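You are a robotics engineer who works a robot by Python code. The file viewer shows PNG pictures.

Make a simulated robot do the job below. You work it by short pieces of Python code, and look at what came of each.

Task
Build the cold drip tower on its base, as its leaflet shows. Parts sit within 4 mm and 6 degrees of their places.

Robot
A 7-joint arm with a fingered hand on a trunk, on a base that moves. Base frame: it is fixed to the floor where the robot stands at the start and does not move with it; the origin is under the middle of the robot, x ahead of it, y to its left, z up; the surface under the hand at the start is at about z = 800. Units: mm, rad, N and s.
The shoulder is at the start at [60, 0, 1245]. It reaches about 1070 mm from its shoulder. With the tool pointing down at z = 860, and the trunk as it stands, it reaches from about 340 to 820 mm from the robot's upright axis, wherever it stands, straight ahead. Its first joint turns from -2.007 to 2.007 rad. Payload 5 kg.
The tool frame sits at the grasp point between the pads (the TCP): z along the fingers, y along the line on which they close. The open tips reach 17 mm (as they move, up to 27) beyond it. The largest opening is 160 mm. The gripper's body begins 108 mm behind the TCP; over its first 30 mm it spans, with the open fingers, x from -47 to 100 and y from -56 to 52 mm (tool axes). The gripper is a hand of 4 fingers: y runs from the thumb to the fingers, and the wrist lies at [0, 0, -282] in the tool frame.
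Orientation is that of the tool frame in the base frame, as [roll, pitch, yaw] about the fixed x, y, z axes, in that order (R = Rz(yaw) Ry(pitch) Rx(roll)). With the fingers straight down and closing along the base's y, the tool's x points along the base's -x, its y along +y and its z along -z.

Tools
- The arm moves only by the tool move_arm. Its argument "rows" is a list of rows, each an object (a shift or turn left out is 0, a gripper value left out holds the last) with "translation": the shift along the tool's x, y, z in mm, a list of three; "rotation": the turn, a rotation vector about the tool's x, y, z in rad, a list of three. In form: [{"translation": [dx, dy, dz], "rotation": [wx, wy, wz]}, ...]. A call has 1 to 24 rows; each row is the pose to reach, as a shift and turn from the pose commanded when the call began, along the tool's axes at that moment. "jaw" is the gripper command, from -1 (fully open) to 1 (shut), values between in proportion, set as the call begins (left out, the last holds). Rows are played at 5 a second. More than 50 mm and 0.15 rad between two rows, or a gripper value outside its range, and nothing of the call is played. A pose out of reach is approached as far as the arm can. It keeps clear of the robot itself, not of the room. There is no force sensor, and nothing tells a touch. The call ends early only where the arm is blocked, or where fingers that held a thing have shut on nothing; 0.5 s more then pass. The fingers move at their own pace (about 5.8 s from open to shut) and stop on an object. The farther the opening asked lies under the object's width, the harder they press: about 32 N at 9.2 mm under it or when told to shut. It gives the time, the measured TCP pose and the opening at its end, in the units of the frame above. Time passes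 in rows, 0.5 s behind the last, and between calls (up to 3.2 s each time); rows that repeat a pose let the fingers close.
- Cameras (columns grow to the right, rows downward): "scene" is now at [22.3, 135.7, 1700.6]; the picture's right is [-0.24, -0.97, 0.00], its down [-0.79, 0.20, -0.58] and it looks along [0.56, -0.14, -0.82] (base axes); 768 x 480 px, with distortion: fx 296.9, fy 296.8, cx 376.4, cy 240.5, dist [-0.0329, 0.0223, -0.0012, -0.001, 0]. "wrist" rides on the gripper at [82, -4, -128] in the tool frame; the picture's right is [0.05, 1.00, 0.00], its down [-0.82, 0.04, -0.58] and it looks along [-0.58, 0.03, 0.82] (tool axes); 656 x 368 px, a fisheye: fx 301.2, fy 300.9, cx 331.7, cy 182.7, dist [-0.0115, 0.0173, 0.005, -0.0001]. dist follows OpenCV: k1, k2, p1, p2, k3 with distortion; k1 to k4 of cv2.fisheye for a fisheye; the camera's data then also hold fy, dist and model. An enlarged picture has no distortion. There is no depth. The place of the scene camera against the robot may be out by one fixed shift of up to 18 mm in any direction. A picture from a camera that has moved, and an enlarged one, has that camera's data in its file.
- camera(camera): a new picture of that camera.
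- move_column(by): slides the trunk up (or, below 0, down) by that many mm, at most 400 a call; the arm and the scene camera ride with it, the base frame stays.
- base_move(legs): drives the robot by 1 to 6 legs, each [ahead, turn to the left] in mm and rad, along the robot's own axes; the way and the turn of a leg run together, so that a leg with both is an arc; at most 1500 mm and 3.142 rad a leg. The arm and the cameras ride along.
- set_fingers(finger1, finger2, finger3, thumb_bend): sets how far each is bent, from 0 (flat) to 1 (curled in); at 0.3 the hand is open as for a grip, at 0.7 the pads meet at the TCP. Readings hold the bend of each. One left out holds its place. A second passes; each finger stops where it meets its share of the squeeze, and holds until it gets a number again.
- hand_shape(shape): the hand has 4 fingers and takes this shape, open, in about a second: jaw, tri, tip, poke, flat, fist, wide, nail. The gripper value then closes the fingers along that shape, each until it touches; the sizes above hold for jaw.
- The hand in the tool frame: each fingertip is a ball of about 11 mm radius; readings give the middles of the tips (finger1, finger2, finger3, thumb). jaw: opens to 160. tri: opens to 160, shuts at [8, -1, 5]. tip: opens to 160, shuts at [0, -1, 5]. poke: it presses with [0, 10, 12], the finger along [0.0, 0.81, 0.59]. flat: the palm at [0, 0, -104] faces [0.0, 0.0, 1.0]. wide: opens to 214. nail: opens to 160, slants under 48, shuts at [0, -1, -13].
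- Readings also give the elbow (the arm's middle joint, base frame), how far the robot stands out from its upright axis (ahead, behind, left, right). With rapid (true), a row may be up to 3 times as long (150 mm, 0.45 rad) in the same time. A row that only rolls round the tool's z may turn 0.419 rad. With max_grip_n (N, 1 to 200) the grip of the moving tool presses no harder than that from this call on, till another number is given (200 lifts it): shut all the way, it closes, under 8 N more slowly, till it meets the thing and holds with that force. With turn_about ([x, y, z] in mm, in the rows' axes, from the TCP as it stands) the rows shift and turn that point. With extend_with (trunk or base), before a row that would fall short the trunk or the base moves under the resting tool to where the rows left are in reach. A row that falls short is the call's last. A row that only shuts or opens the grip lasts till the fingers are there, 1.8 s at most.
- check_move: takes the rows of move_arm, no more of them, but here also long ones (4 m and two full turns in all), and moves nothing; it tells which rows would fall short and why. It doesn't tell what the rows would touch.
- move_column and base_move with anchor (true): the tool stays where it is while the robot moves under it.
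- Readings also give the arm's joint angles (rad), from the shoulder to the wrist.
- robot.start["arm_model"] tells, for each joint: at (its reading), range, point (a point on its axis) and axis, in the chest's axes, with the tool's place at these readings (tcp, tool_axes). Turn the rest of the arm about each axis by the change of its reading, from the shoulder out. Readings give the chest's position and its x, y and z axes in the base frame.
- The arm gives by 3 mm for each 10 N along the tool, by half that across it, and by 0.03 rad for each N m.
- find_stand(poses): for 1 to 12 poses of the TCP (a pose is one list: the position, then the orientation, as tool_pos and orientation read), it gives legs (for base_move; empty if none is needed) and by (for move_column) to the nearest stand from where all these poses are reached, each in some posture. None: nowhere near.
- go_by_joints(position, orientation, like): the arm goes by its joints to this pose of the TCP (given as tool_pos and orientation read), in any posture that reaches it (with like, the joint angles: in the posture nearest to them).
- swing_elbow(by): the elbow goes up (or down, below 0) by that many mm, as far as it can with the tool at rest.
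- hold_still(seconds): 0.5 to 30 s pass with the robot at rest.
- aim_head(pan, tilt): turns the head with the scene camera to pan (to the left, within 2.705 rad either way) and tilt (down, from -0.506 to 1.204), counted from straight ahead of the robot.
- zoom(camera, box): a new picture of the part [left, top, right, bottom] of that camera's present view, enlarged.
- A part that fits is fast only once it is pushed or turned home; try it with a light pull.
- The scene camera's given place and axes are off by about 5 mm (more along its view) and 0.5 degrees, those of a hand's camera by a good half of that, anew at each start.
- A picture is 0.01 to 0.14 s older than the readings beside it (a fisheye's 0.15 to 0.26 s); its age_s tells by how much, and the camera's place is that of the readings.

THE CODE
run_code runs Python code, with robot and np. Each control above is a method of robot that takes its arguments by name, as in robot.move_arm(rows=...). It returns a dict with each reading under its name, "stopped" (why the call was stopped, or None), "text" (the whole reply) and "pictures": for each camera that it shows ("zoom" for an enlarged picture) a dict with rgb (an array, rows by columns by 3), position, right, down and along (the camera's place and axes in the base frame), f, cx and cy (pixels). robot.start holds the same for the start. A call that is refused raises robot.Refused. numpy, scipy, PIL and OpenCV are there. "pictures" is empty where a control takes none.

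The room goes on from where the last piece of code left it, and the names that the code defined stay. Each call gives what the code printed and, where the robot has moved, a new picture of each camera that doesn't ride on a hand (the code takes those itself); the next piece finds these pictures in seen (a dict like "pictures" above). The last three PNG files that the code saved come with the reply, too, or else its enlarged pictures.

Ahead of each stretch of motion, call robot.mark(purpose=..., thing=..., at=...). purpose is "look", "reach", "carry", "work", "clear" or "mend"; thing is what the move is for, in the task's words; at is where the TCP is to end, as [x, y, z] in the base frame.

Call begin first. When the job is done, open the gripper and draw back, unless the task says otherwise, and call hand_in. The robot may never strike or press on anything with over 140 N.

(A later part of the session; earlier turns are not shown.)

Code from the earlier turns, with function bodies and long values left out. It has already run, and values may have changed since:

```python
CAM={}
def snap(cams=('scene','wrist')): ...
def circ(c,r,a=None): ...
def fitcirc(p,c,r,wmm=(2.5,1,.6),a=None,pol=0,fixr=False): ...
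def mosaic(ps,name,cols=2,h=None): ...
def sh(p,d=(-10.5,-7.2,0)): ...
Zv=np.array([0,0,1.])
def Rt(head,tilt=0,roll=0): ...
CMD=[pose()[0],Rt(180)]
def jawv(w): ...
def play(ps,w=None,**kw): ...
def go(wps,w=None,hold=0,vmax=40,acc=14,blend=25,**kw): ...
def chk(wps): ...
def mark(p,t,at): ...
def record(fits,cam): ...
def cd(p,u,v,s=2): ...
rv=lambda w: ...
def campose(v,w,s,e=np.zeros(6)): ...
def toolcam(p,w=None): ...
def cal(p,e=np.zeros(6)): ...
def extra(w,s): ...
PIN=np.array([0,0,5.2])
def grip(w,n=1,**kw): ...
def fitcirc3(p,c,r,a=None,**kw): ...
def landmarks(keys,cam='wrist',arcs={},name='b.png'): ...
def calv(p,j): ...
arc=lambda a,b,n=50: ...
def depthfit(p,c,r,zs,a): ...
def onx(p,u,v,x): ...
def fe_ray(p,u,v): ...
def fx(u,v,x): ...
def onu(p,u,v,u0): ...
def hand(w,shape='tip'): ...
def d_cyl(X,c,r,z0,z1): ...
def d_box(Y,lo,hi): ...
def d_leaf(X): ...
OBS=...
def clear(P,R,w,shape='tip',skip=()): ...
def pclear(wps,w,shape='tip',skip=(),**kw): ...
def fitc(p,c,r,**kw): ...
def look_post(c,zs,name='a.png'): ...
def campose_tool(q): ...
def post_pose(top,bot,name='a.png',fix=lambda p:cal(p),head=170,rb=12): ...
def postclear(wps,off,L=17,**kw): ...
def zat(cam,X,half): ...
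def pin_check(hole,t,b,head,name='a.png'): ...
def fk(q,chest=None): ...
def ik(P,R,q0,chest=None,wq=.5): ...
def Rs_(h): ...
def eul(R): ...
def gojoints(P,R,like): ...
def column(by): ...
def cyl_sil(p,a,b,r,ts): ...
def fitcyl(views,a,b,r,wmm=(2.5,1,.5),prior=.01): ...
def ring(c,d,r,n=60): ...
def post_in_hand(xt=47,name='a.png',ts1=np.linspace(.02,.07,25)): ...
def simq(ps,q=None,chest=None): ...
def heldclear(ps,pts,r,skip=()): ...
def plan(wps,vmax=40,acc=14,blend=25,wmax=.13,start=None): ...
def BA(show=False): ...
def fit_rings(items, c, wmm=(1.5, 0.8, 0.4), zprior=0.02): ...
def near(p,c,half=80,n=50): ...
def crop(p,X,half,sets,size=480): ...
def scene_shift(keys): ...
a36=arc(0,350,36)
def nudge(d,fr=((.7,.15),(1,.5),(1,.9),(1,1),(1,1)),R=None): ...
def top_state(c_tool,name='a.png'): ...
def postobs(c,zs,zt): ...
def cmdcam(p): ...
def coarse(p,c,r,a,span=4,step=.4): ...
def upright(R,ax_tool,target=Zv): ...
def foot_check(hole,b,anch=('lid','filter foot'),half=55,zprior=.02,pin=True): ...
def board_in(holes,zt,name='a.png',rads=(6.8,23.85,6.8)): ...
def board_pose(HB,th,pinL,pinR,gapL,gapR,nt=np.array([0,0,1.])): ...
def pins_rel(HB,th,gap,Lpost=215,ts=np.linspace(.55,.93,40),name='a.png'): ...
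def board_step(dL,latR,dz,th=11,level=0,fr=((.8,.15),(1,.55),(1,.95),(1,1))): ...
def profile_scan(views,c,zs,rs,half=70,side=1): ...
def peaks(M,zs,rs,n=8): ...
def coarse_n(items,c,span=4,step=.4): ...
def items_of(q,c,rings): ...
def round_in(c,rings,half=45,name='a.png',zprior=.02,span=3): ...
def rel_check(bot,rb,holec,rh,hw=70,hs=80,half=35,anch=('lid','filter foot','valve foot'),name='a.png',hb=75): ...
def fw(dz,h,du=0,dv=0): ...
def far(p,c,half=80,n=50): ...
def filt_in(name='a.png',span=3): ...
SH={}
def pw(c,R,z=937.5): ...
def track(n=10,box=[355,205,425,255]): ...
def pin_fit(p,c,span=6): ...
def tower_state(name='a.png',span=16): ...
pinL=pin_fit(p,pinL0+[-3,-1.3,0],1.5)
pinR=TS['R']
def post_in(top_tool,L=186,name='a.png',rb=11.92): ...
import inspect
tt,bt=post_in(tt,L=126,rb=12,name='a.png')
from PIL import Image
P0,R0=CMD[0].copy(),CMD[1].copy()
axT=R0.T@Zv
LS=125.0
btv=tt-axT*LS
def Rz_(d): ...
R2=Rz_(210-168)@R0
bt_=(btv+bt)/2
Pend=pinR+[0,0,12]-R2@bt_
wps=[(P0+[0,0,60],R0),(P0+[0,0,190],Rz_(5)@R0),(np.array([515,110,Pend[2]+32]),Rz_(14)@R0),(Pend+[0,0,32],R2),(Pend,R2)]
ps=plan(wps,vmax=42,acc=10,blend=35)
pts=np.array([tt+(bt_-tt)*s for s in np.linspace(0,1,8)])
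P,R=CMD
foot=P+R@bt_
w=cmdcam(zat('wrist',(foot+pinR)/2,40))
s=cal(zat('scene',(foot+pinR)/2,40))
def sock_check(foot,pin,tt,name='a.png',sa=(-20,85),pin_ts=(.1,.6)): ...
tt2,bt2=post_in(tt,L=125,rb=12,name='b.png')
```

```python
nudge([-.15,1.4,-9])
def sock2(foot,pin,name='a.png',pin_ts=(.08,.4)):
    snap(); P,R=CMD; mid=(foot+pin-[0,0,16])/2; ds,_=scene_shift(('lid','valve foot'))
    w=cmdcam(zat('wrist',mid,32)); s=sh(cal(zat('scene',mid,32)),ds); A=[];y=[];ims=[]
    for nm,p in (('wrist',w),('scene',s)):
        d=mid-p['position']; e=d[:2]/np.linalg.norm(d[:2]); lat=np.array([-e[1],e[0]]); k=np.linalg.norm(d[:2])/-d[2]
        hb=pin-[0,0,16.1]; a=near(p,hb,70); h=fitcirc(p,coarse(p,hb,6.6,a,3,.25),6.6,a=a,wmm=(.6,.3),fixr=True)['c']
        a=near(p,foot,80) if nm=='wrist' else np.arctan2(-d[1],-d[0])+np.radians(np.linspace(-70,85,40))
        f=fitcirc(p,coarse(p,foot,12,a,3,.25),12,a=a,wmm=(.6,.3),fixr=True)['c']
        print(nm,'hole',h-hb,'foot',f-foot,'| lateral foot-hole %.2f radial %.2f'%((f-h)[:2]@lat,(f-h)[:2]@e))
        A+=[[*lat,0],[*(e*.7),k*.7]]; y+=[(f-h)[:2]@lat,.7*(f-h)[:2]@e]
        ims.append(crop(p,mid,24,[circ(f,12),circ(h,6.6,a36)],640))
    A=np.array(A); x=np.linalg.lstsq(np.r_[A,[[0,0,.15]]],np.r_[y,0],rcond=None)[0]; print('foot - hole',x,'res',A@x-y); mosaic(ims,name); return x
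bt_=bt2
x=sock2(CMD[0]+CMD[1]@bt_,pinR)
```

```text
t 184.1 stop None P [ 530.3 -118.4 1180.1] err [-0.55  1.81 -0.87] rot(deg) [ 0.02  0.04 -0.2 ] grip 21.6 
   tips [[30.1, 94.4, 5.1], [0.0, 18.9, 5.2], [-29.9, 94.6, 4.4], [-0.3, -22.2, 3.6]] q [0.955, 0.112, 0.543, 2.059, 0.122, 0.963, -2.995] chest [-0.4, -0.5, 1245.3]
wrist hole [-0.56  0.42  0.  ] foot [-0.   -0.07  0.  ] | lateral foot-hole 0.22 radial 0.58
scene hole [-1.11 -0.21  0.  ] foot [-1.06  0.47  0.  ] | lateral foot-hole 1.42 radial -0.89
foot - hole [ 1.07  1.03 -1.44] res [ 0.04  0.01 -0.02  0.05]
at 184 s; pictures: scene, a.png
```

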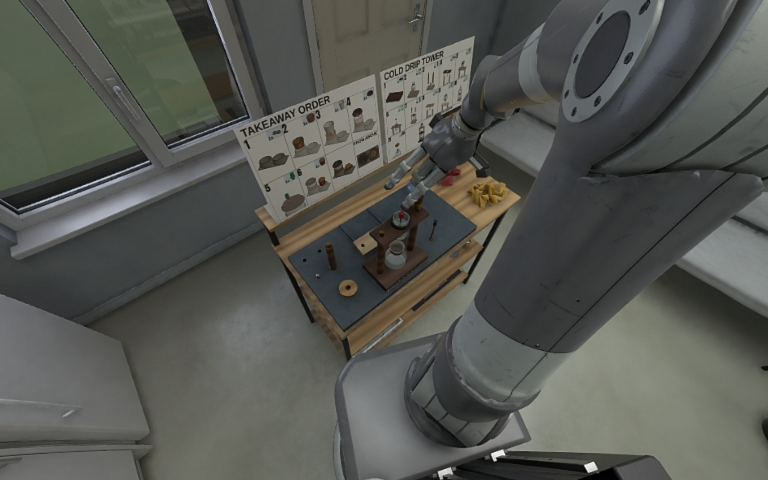

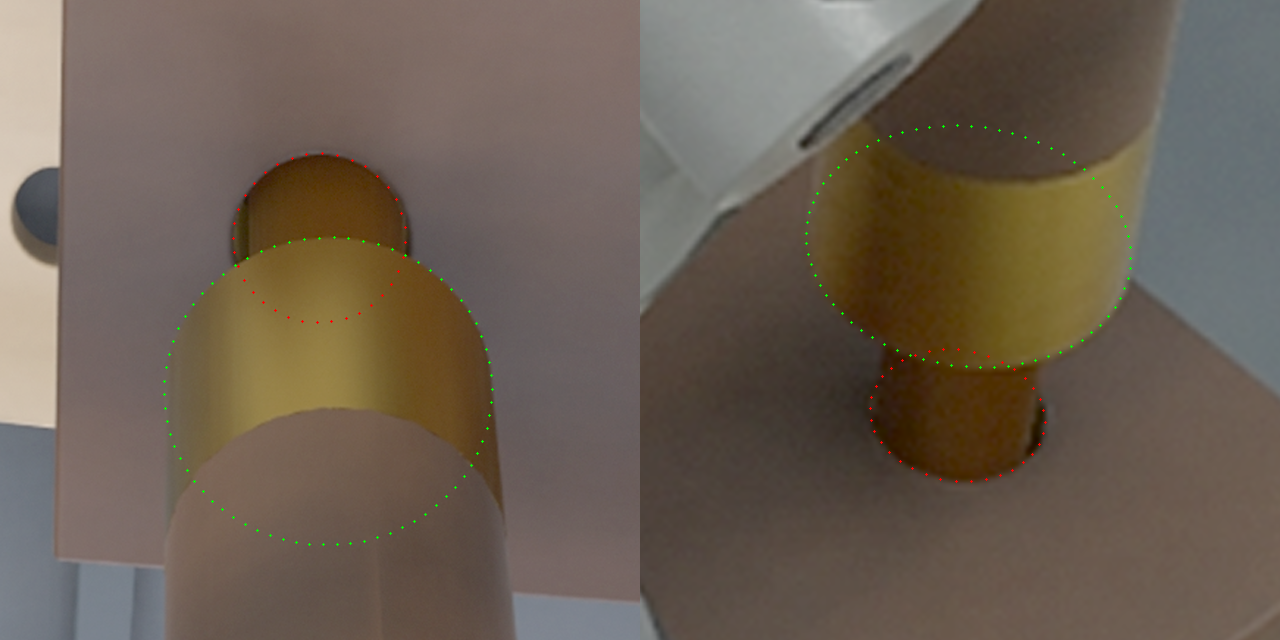

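```python
nudge([-.9,-.5,-4.8],fr=((.9,.05),(1,.35),(1,.8),(1,1),(1,1)))
x=sock2(CMD[0]+CMD[1]@bt_,pinR)
tt3,bt3=post_in(tt2,L=125,rb=12,name='b.png'); print(tt3-tt2,bt3-bt2)
```

```text
t 185.2 stop None P [ 529.9 -120.7 1176. ] err [-0.05  0.01 -0.17] rot(deg) [ 0.02  0.04 -0.2 ] grip 21.6 
   tips [[30.1, 94.4, 5.1], [0.0, 18.9, 5.2], [-29.9, 94.6, 4.4], [-0.3, -22.2, 3.6]] q [0.955, 0.12, 0.541, 2.065, 0.126, 0.953, -2.997] chest [-0.5, -0.5, 1245.3]
wrist hole [-1.87  0.35  0.  ] foot [-0.13  0.09  0.  ] | lateral foot-hole -0.15 radial 0.66
scene hole [-0.97 -0.44  0.  ] foot [-0.16 -0.75  0.  ] | lateral foot-hole 0.04 radial -0.34
foot - hole [ 0.31  0.09 -0.25] res [ 0.06 -0.35  0.19  0.25]
in hand top [ -6.69   0.62 -10.67] dir [  1.07   4.38 140.  ] foot [ 40.03  -5.37 105.12] top-foot [ -0.21   0.24 125.  ] pinch off [ 0.3  -0.02 17.23] at given z [ 0.05 -0.19 17.41]
[-0.17 -0.04  0.26] [0.05 0.13 0.18]
at 185 s; pictures: scene, a.png, b.png
```

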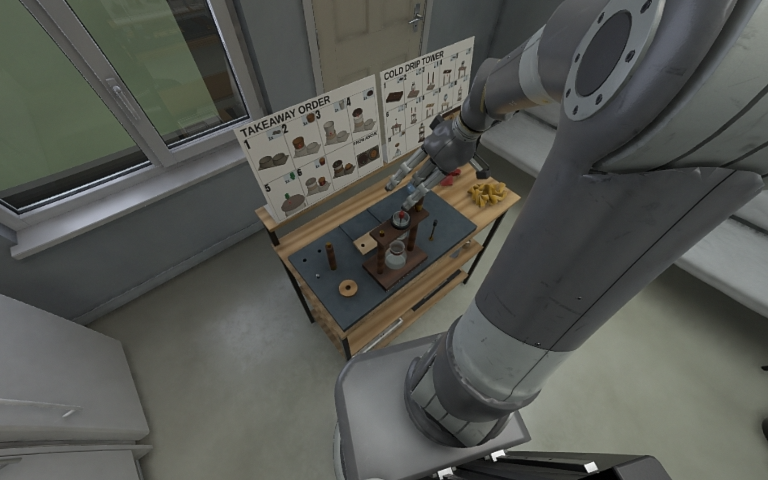

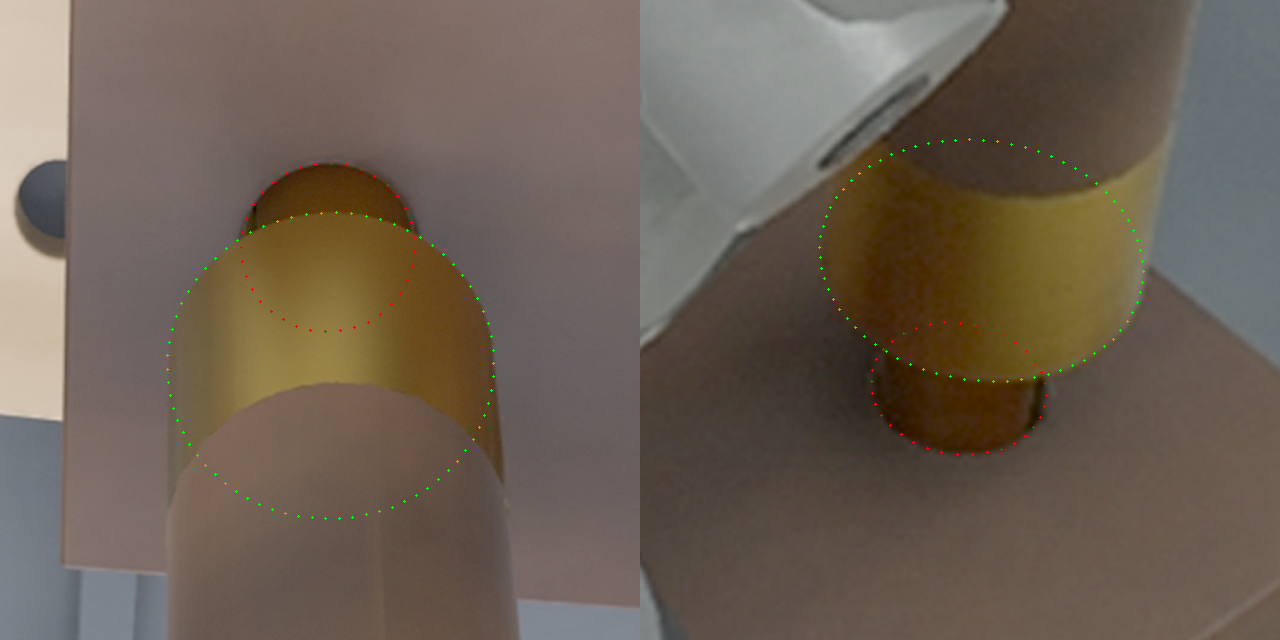

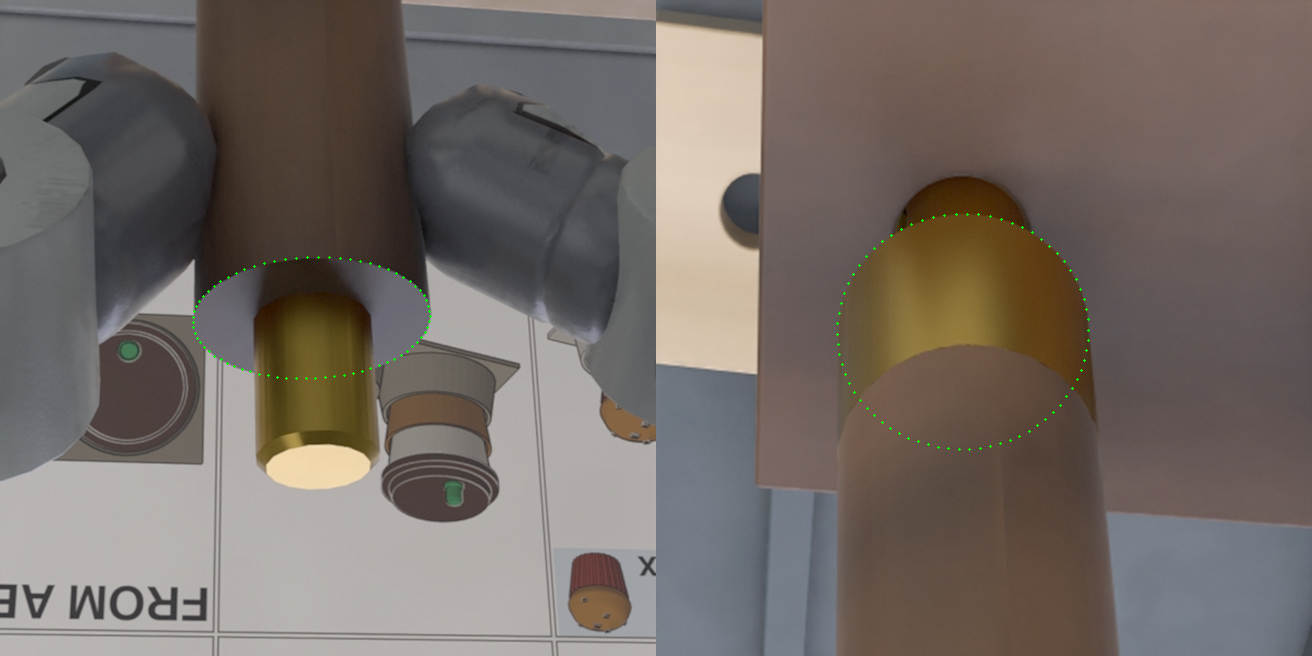

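```python
nudge([-.1,.1,-4],fr=((.5,.4),(1,.9),(1,1),(1,1)))
tt3,bt3=post_in(tt2,L=125,rb=12,name='b.png'); print(tt3-tt2,bt3-bt2)
foot=CMD[0]+CMD[1]@bt_; ds,_=scene_shift(('lid','valve foot')); s=sh(cal(zat('scene',foot,32)),ds)
d=foot-s['position']; a=np.arctan2(-d[1],-d[0])+np.radians(np.linspace(-70,85,40)); f=fitcirc(s,coarse(s,foot,12,a,4,.25),12,a=a,wmm=(.6,.3),fixr=True)['c']; print(foot,f-foot)
if np.linalg.norm(tt3-tt2)<.8 and np.linalg.norm(f-foot-[-.5,-.5,0])<1.5:
    nudge([0,0,1048.9-.5-foot[2]],fr=((1,.25),(1,.6),(1,.85),(1,.97),(1,1),(1,1)))
    tt3,bt3=post_in(tt2,L=125,rb=12,name='b.png'); print(tt3-tt2,bt3-bt2)
    foot=CMD[0]+CMD[1]@bt_; ds,_=scene_shift(('lid','valve foot')); s=sh(cal(zat('scene',foot,32)),ds)
    f=fitcirc(s,coarse(s,foot,12,a,4,.25),12,a=a,wmm=(.6,.3),fixr=True)['c']; print(foot,f-foot)
crop(s,foot,28,[circ(f,12,a36)],640).save('a.png')
```

```text
t 186.1 stop None P [ 530.2 -121.2 1171.8] err [ 0.35 -0.59 -0.37] rot(deg) [ 0.02  0.04 -0.2 ] grip 21.6 
   tips [[30.1, 94.4, 5.1], [0.0, 18.9, 5.2], [-29.9, 94.6, 4.4], [-0.3, -22.2, 3.6]] q [0.955, 0.124, 0.539, 2.072, 0.131, 0.939, -2.998] chest [-0.3, -0.7, 1245.3]
in hand top [ -6.42   0.64 -11.03] dir [  1.11   4.38 140.  ] foot [ 39.77  -5.43 104.97] top-foot [ -0.75   0.03 125.  ] pinch off [-0.04 -0.2  17.47] at given z [ 0.04 -0.14 17.41]
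[ 0.1  -0.01 -0.1 ] [-0.22  0.08  0.03]
[ 531.99 -119.84 1059.77] [-0.21 -0.66  0.  ]
t 187.4 stop None P [ 528.8 -121.2 1162. ] err [-1.05 -0.59  1.2 ] rot(deg) [ 0.04 -0.01 -0.25] grip 21.6 
   tips [[30.1, 94.4, 5.1], [0.0, 18.9, 5.2], [-29.9, 94.6, 4.4], [-0.3, -22.2, 3.6]] q [0.951, 0.14, 0.539, 2.086, 0.141, 0.906, -2.995] chest [-0.7, -0.5, 1245.4]
in hand top [ -6.62   0.6  -10.92] dir [  1.05   4.47 140.  ] foot [ 39.81  -4.97 105.01] top-foot [ -0.28  -0.29 125.  ] pinch off [ 0.18 -0.12 17.43] at given z [ 0.21 -0.1  17.41]
[-0.1  -0.06  0.01] [-0.18  0.54  0.07]
[ 531.99 -119.84 1048.4 ] [ 0.86 -0.83  0.  ]
at 187 s; pictures: scene, b.png, a.png
```

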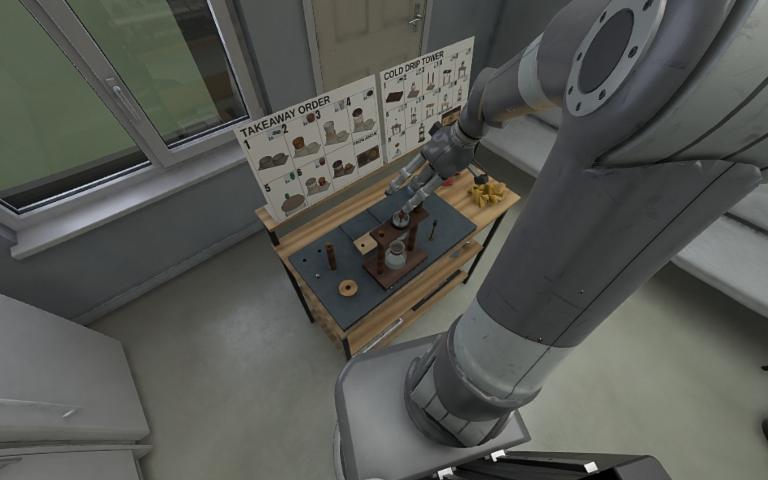

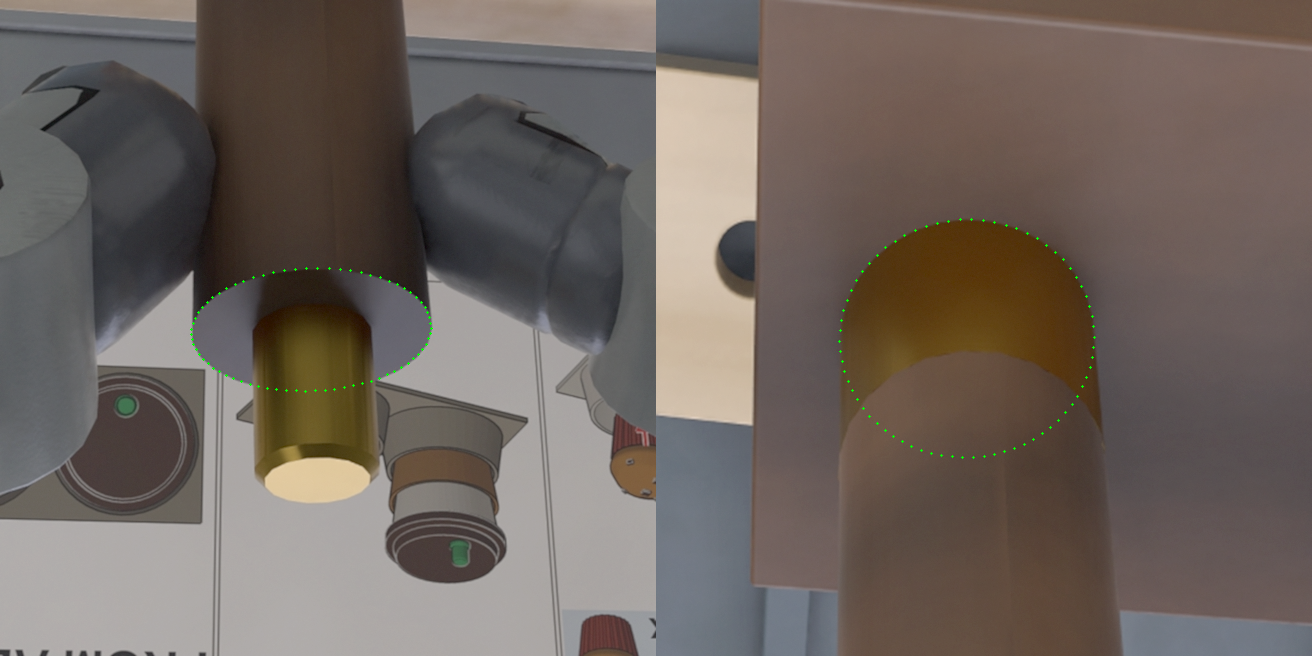

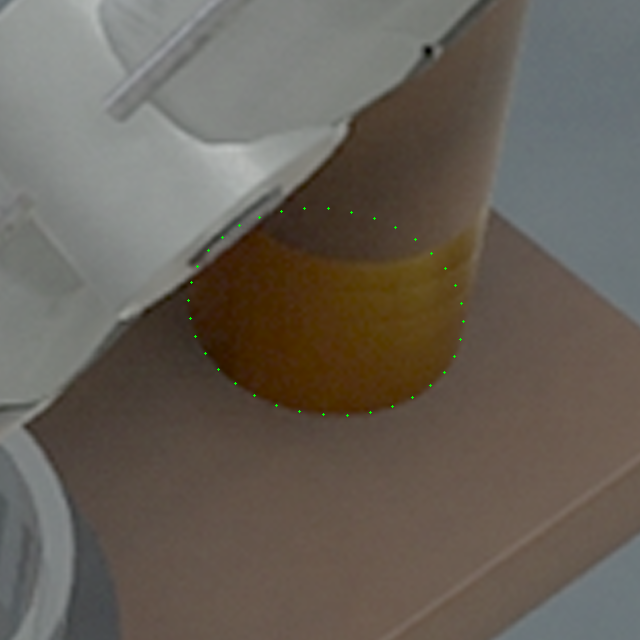

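```python
mark('clear','short post',CMD[0]+[0,0,55])
grip(44,n=3)
tt3,bt3=post_in(tt2,L=125,rb=12,name='b.png'); print(tt3-tt2,bt3-bt2)
SR=CMD[0]+CMD[1]@tt3; print('shoulder R',SR)
OBS['sR']=postobs(SR,SR[2],SR[2]+16)
Rq1=Rt(192,22,-2.6); S1=np.array(SH['short1'],float); Pg=S1-[0,0,17.3]-Rq1@PIN
wps=[(CMD[0]+[-14,-6,58],CMD[1]),(np.array([500,20,1225]),Rt(204,22,-2.6)),(Pg+[0,10,220],Rq1),(Pg+[0,0,90],Rq1),(Pg+[0,0,42],Rq1)]
print(pclear(wps,44,'tip',()),pclear(wps,44,'tip',('sR','short1')),clear(Pg,Rq1,44,'tip',('short1',))); chk(wps); print(len(plan(wps,vmax=45,acc=12,blend=45)))
```

```text
t 189.0 stop None P [ 529.6 -120.2 1160.6] err [-0.25  0.41 -0.2 ] rot(deg) [ 0.06  0.07 -0.12] grip 44.4 
   tips [[30.3, 121.6, -12.4], [0.5, 32.1, 6.1], [-30.3, 125.4, -14.2], [-0.2, -33.4, 3.8]] q [0.951, 0.14, 0.539, 2.087, 0.141, 0.904, -2.993] chest [-0.4, -0.6, 1245.3]
in hand top [ -7.19  -0.18 -11.97] dir [  0.28   5.49 140.  ] foot [ 38.84  -5.5  104.13] top-foot [ -0.52  -0.71 125.  ] pinch off [ 0.72 -0.77 18.59] at given z [ 2.4   0.35 17.41]
[-0.67 -0.84 -1.04] [-1.14  0.   -0.81]
shoulder R [ 532.15 -120.22 1174.57]
(8.9, 'sR') (34.0, 'shelf1') (35.4, 'shelf1')
every row is in reach
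fingertips at the last pose, as now bent (base frame): [[482.0, 259.0, 985.0], [534.0, 178.0, 975.0], [535.0, 272.0, 1010.0], [547.0, 114.0, 974.0]]
17
at 189 s; pictures: scene, b.png
```

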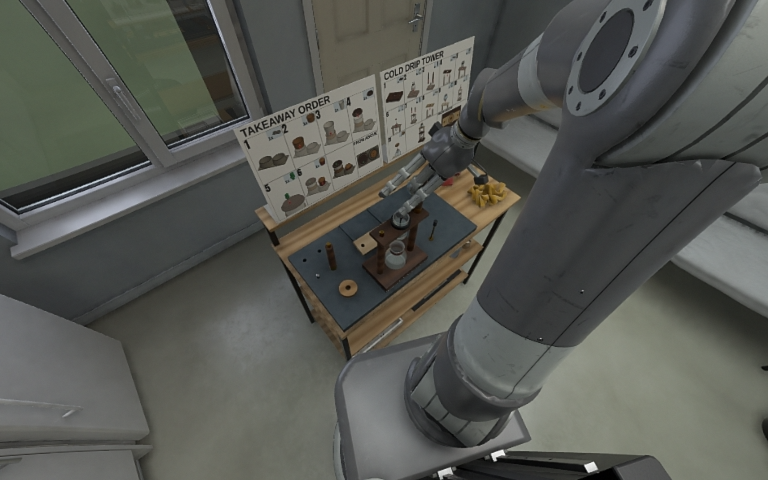

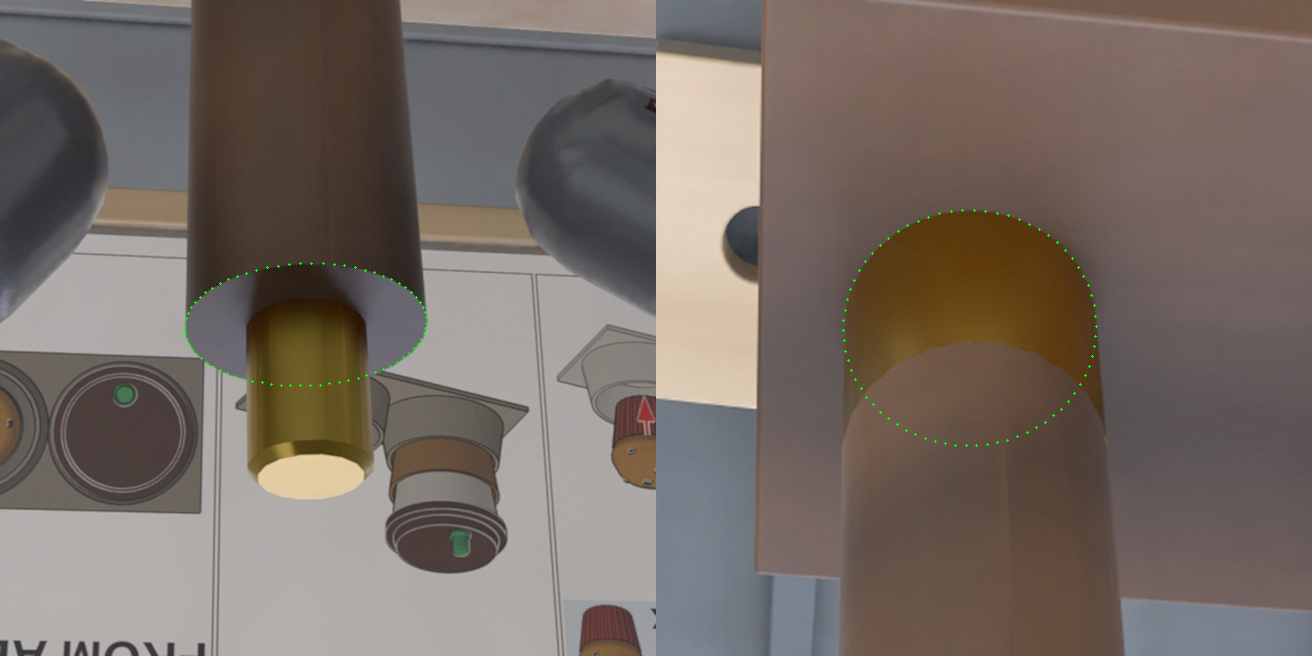

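```python
wps=[(CMD[0]+[-14,-6,62],CMD[1]),(np.array([500,20,1228]),Rt(204,22,-2.6)),(Pg+[0,10,220],Rq1),(Pg+[0,0,90],Rq1),(Pg,Rq1)]
ps=plan(wps,vmax=42,acc=9,blend=30); print(len(ps),min(clear(P,R,44,'tip',()) for P,R in ps))
mark('reach','short post',Pg)
play(ps)
tt,bt=post_in((S1-CMD[0])@CMD[1],L=125,rb=12,name='a.png')
```

```text
20 (8.9, 'sR')
t 195.4 stop None P [538.2 147.1 936.4] err [-0.44  0.95 -0.55] rot(deg) [-0.11  0.19  0.06] grip 44.9 
   tips [[29.5, 124.8, -14.9], [0.5, 32.1, 6.1], [-30.3, 125.4, -14.2], [-0.2, -33.4, 3.8]] q [0.152, 0.597, 0.485, 2.279, -1.943, 0.272, 0.206] chest [-0.3, -0.8, 1245.6]
in hand top [ -4.52  -0.   -10.86] dir [  0.58   2.8  140.  ] foot [ 41.11  -4.92 105.42] top-foot [ -1.07  -1.   125.  ] pinch off [-1.63 -1.12 16.57] at given z [-2.78 -1.44 17.3 ]
at 195 s; pictures: scene, a.png
```

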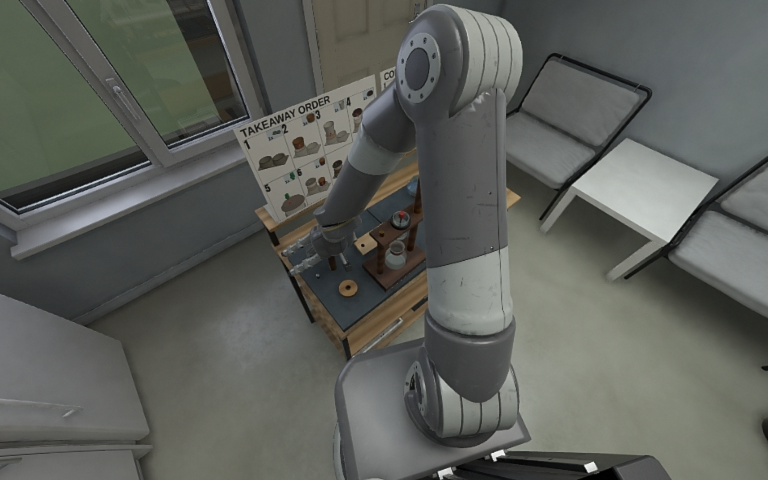

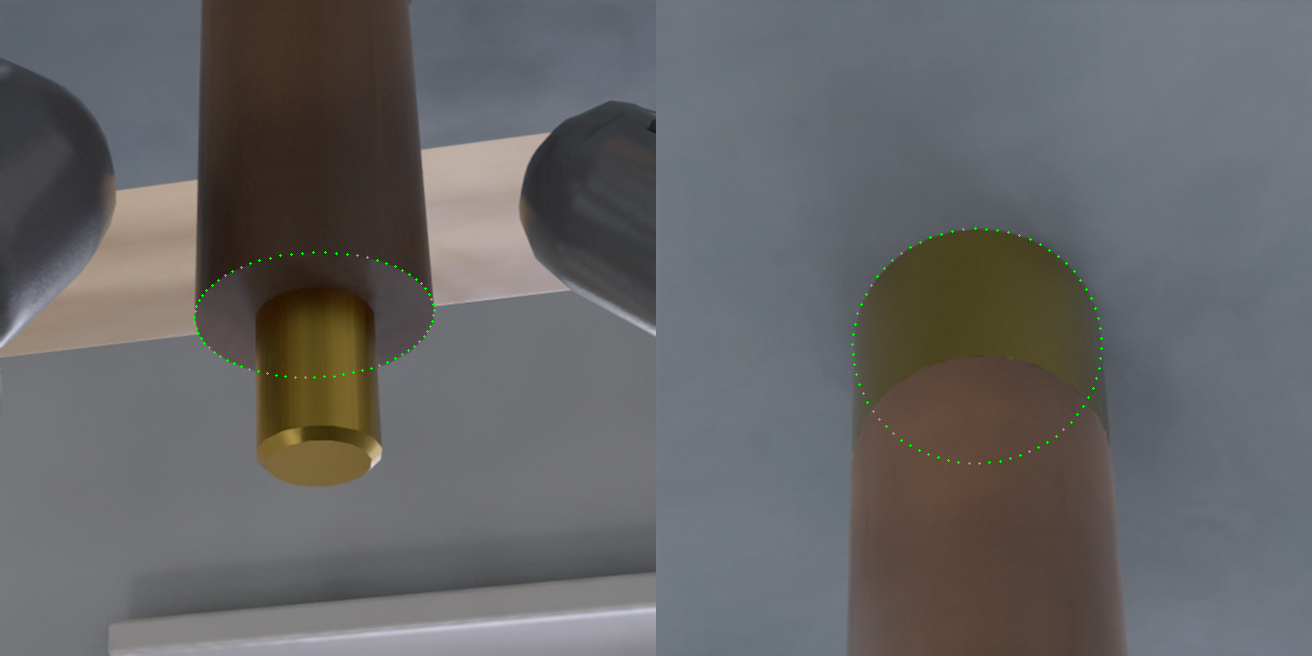

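```python
Pn=CMD[0]+[-1.5,-.9,-.5]
play([(Pn,CMD[1])]*5,w=13,max_grip_n=18)
tt,bt=post_in([-6.5,.6,-10.8],L=125,rb=12,name='a.png')
```

```text
t 196.9 stop None P [535.3 145.8 936.3] err [-1.84  0.55 -0.15] rot(deg) [-0.11  0.19  0.06] grip 22.1 
   tips [[29.5, 105.6, -0.6], [-0.3, 19.8, 5.5], [-30.0, 107.3, -1.3], [-0.1, -21.9, 2.8]] q [0.161, 0.595, 0.492, 2.285, -1.957, 0.276, 0.216] chest [-0.4, -0.4, 1245.5]
in hand top [ -6.74   0.58 -11.74] dir [  1.04   5.04 140.  ] foot [ 39.26  -3.93 104.41] top-foot [ -0.6   -1.31 125.  ] pinch off [-0.04 -0.26 18.24] at given z [ 1.54  0.2  17.28]
at 197 s; pictures: scene, a.png
```

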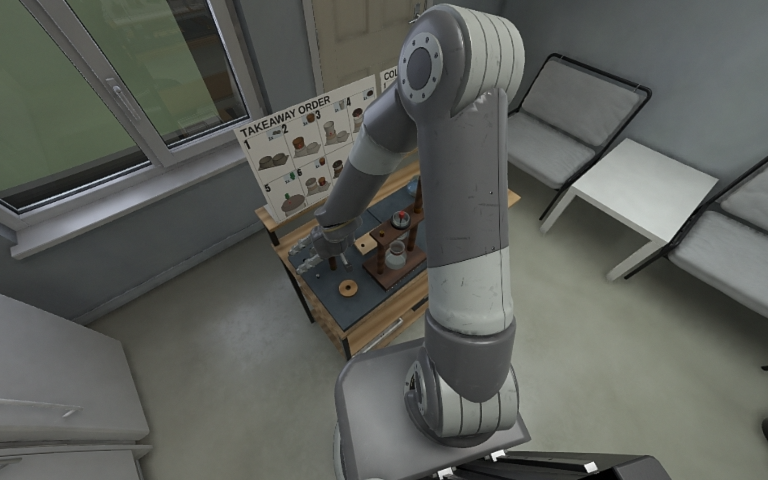

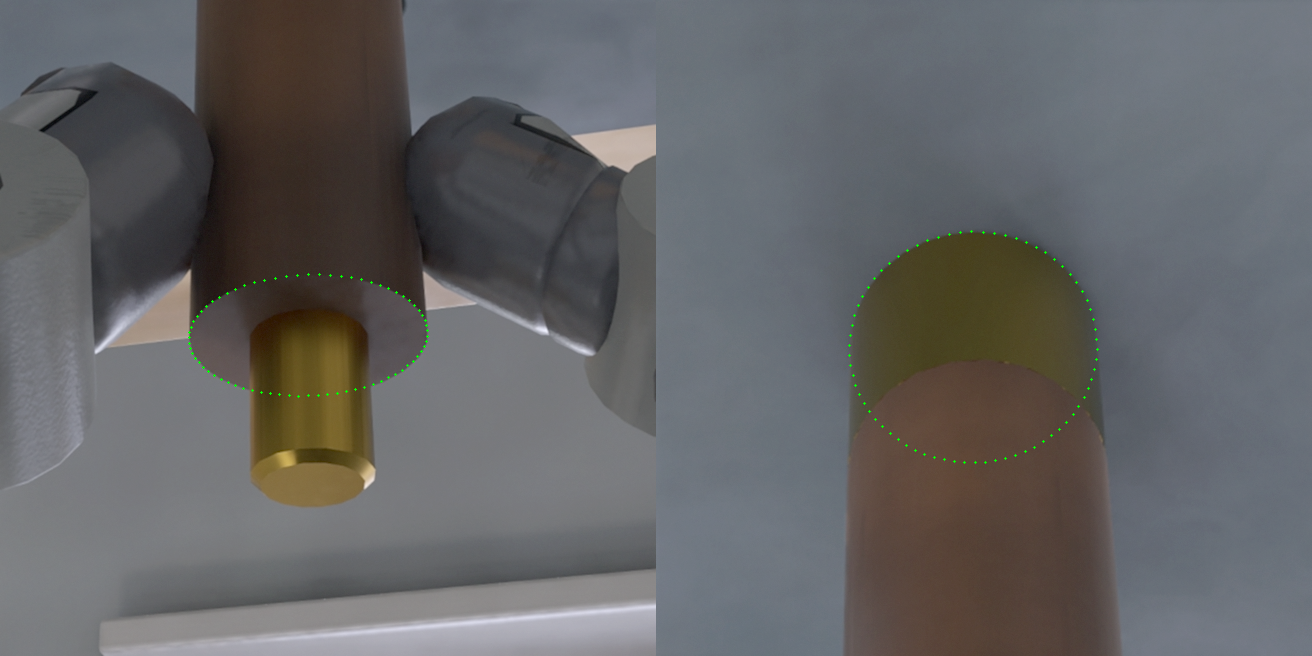

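```python
OBS.pop('short1',None)
P0,R0=CMD[0].copy(),CMD[1].copy(); R2=Rz_(210-192)@R0
bt_=(bt+tt-R0.T@Zv*125)/2
pL=pinL+[-.7,.6,0]
Pend=pL+[0,0,11]-R2@bt_
wps=[(P0+[0,0,60],R0),(P0+[-8,-15,215],Rz_(8)@R0),(Pend+[8,45,26],Rz_(15)@R0),(Pend+[0,0,22],R2),(Pend,R2)]
ps=plan(wps,vmax=42,acc=10,blend=35); print(len(ps))
pts=np.array([tt+(bt_-tt)*s for s in np.linspace(0,.9,8)])
c1=heldclear(ps,pts,12,('foam',)); c2=min(clear(P,R,22,'tip',()) for P,R in ps); print(c1,c2)
assert c1[0]>8 and c2[0]>15
mark('carry','short post',Pend-[0,0,27])
r=play(ps)
tt2,bt2=post_in(tt,L=125,rb=12,name='b.png'); bt_=bt2
foot=CMD[0]+CMD[1]@bt_
x=sock_check(foot,pinL,tt)
```

```text
15
(10.5, 'postL') (35.0, 'shelf1')
t 200.4 stop None P [ 470.     1.1 1187. ] err [-0.23  0.25 -0.58] rot(deg) [ 0.21  0.02 -0.02] grip 22.1 
   tips [[29.8, 95.3, 4.1], [-0.3, 19.8, 5.5], [-30.0, 98.0, 3.5], [-0.1, -21.9, 2.8]] q [1.754, 0.737, 1.955, 2.309, -0.956, 1.011, -1.787] chest [-0.2, -0.6, 1245.6]
in hand top [ -6.62   0.6  -11.95] dir [  1.06   5.07 140.  ] foot [ 39.32  -3.93 104.23] top-foot [ -0.22  -1.46 125.  ] pinch off [-0.13 -0.35 18.38] at given z [ 0.08 -0.21 18.24]
wrist pin top [-0.27 -0.41  0.  ] foot [ 0.   -0.04  0.  ] | lateral: foot-pintop 1.59 foot-pincyl 1.56 foot-hole 1.99 radial foot-pintop 0.53 foot-hole 0.86 k 0.62
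scene pin top [-0.55  0.05  0.  ] foot [-0.05  0.15  0.  ] | lateral: foot-pintop 1.23 foot-pincyl 1.34 foot-hole 1.52 radial foot-pintop -0.60 foot-hole -0.70 k 0.76
foot - pin [-0.56  1.5   0.37] res [-0.02  0.05 -0.01 -0.06]
at 200 s; pictures: scene, b.png, a.png
```

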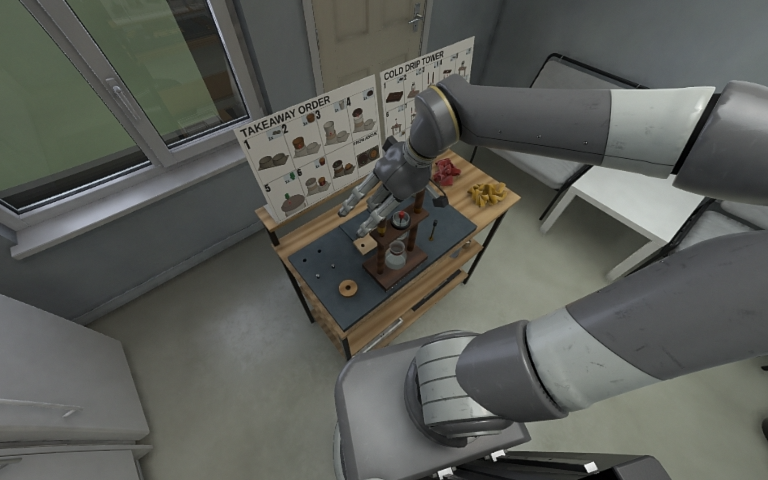

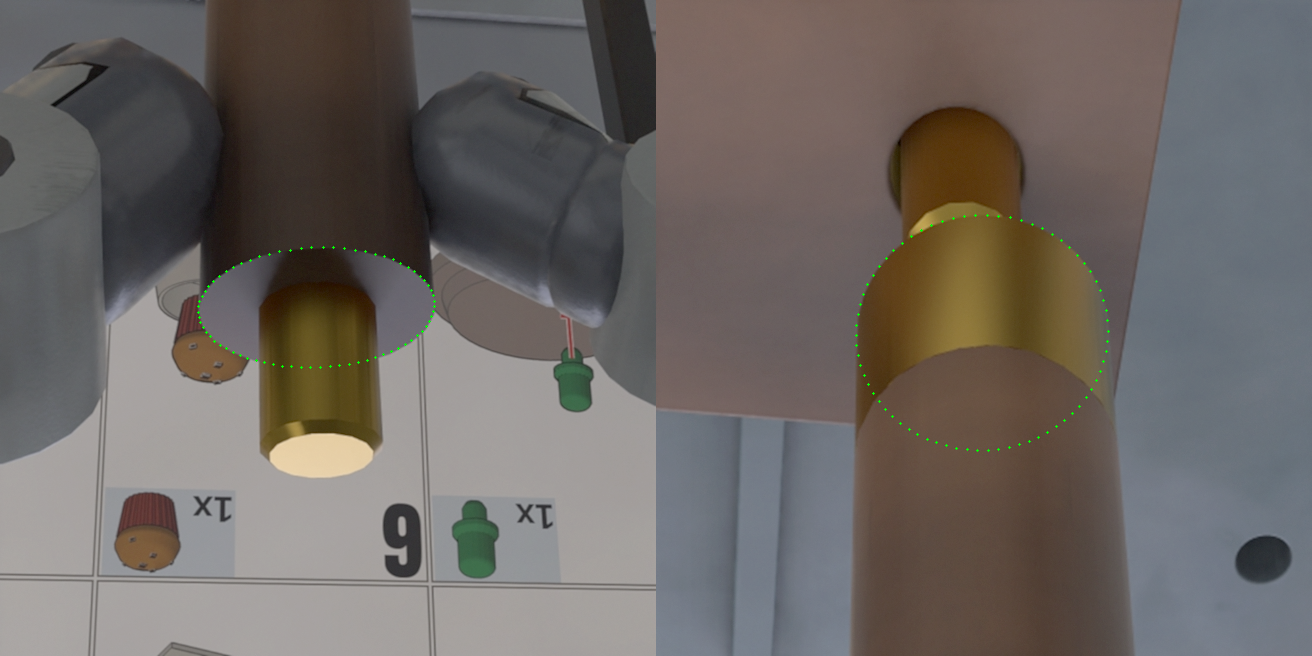

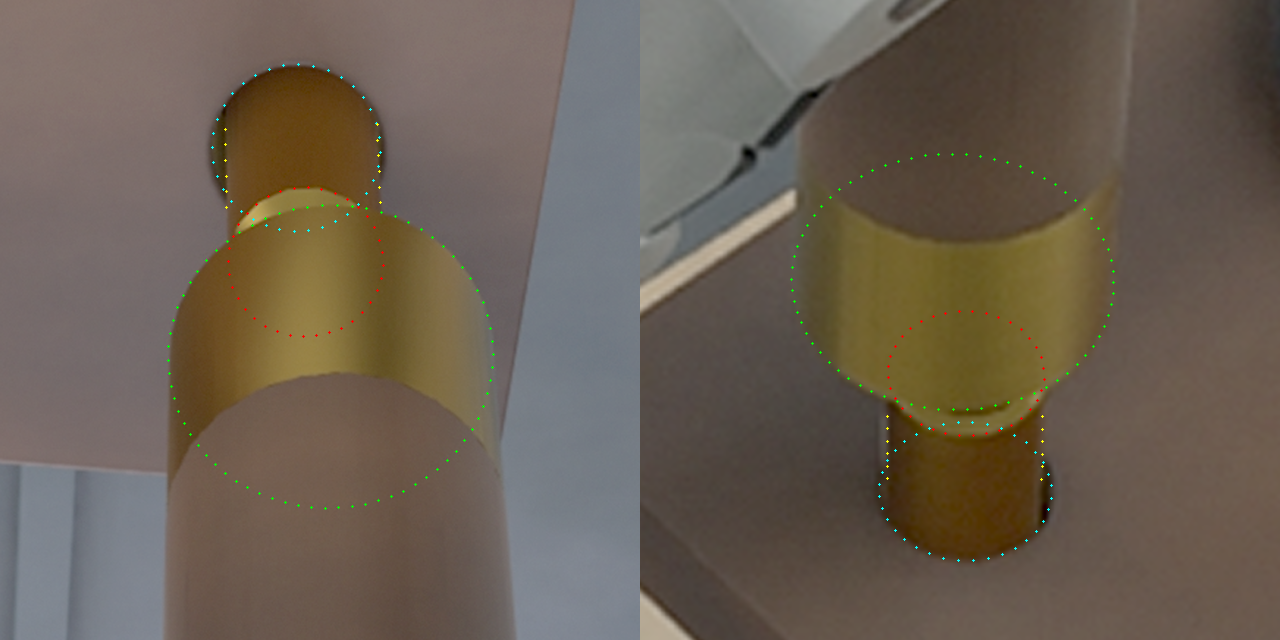

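```python
print(r['elbow'])
nudge([.5,-1.5,-9])
x=sock2(CMD[0]+CMD[1]@bt_,pinL)
```

```text
[50.4, -250.8, 1541.4]
t 201.5 stop None P [ 471.3    0.  1177.9] err [ 0.57  0.65 -0.68] rot(deg) [ 0.09  0.02 -0.06] grip 22.1 
   tips [[29.8, 95.3, 4.1], [-0.3, 19.8, 5.5], [-30.0, 98.0, 3.5], [-0.1, -21.9, 2.8]] q [1.745, 0.737, 1.932, 2.321, -0.963, 0.986, -1.777] chest [-0.5, -0.6, 1245.5]
wrist hole [-1.7  -0.38  0.  ] foot [ 0.   -0.06  0.  ] | lateral foot-hole -0.77 radial 1.26
scene hole [-0.6  -0.29  0.  ] foot [0.34 0.12 0.  ] | lateral foot-hole 0.36 radial 0.64
foot - hole [ 1.36  0.07 -0.43] res [ 0.06 -0.25  0.1   0.22]
at 202 s; pictures: scene, a.png
```

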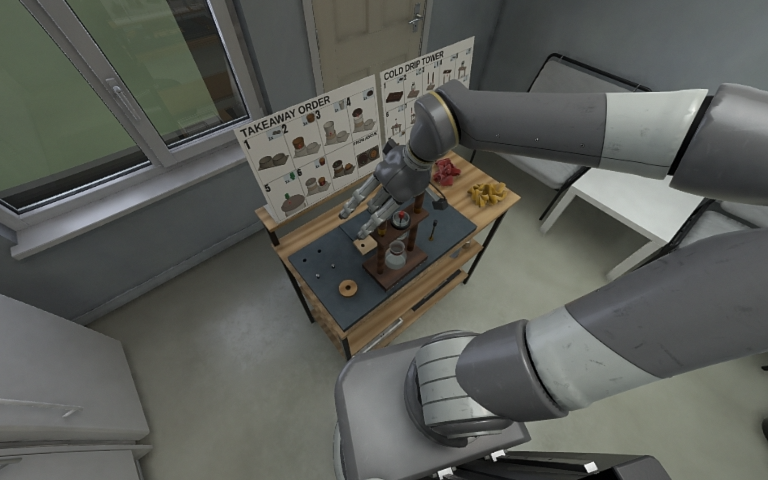

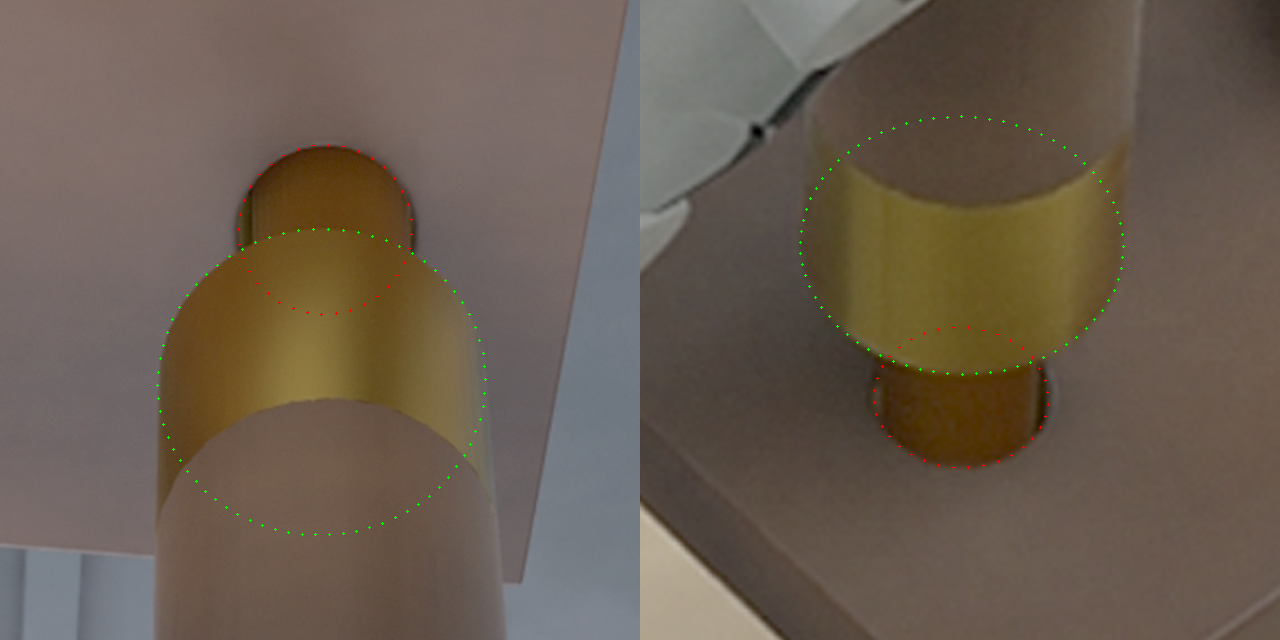

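```python
nudge([-1.1,.3,-5.2],fr=((.9,.05),(1,.3),(1,.8),(1,1),(1,1)))
x=sock2(CMD[0]+CMD[1]@bt_,pinL)
tt3,bt3=post_in(tt2,L=125,rb=12,name='b.png'); print(tt3-tt2,bt3-bt2,CMD[0]+CMD[1]@bt_)
```

```text
t 202.8 stop None P [ 470.4   -0.5 1171.8] err [ 0.77 -0.15 -1.58] rot(deg) [ 0.09  0.02 -0.06] grip 22.1 
   tips [[29.8, 95.3, 4.1], [-0.3, 19.8, 5.5], [-30.0, 98.0, 3.5], [-0.1, -21.9, 2.8]] q [1.745, 0.737, 1.925, 2.332, -0.969, 0.972, -1.768] chest [-0.5, -0.6, 1245.5]
wrist hole [-1.92 -0.13  0.  ] foot [-0.41 -0.09  0.  ] | lateral foot-hole -0.03 radial 0.19
scene hole [-0.6  -0.39  0.  ] foot [ 0.02 -0.03  0.  ] | lateral foot-hole 0.18 radial -0.80
foot - hole [ 0.23  0.22 -0.8 ] res [ 0.08 -0.26  0.09  0.25]
in hand top [ -6.86   0.59 -11.7 ] dir [  1.04   5.1  140.  ] foot [ 39.66  -3.78 104.25] top-foot [  0.39  -1.28 125.  ] pinch off [ 0.14 -0.19 18.25] at given z [-0.06 -0.32 18.38]
[-0.24 -0.    0.24] [0.34 0.14 0.02] [ 471.3     1.92 1061.95]
at 203 s; pictures: scene, a.png, b.png
```

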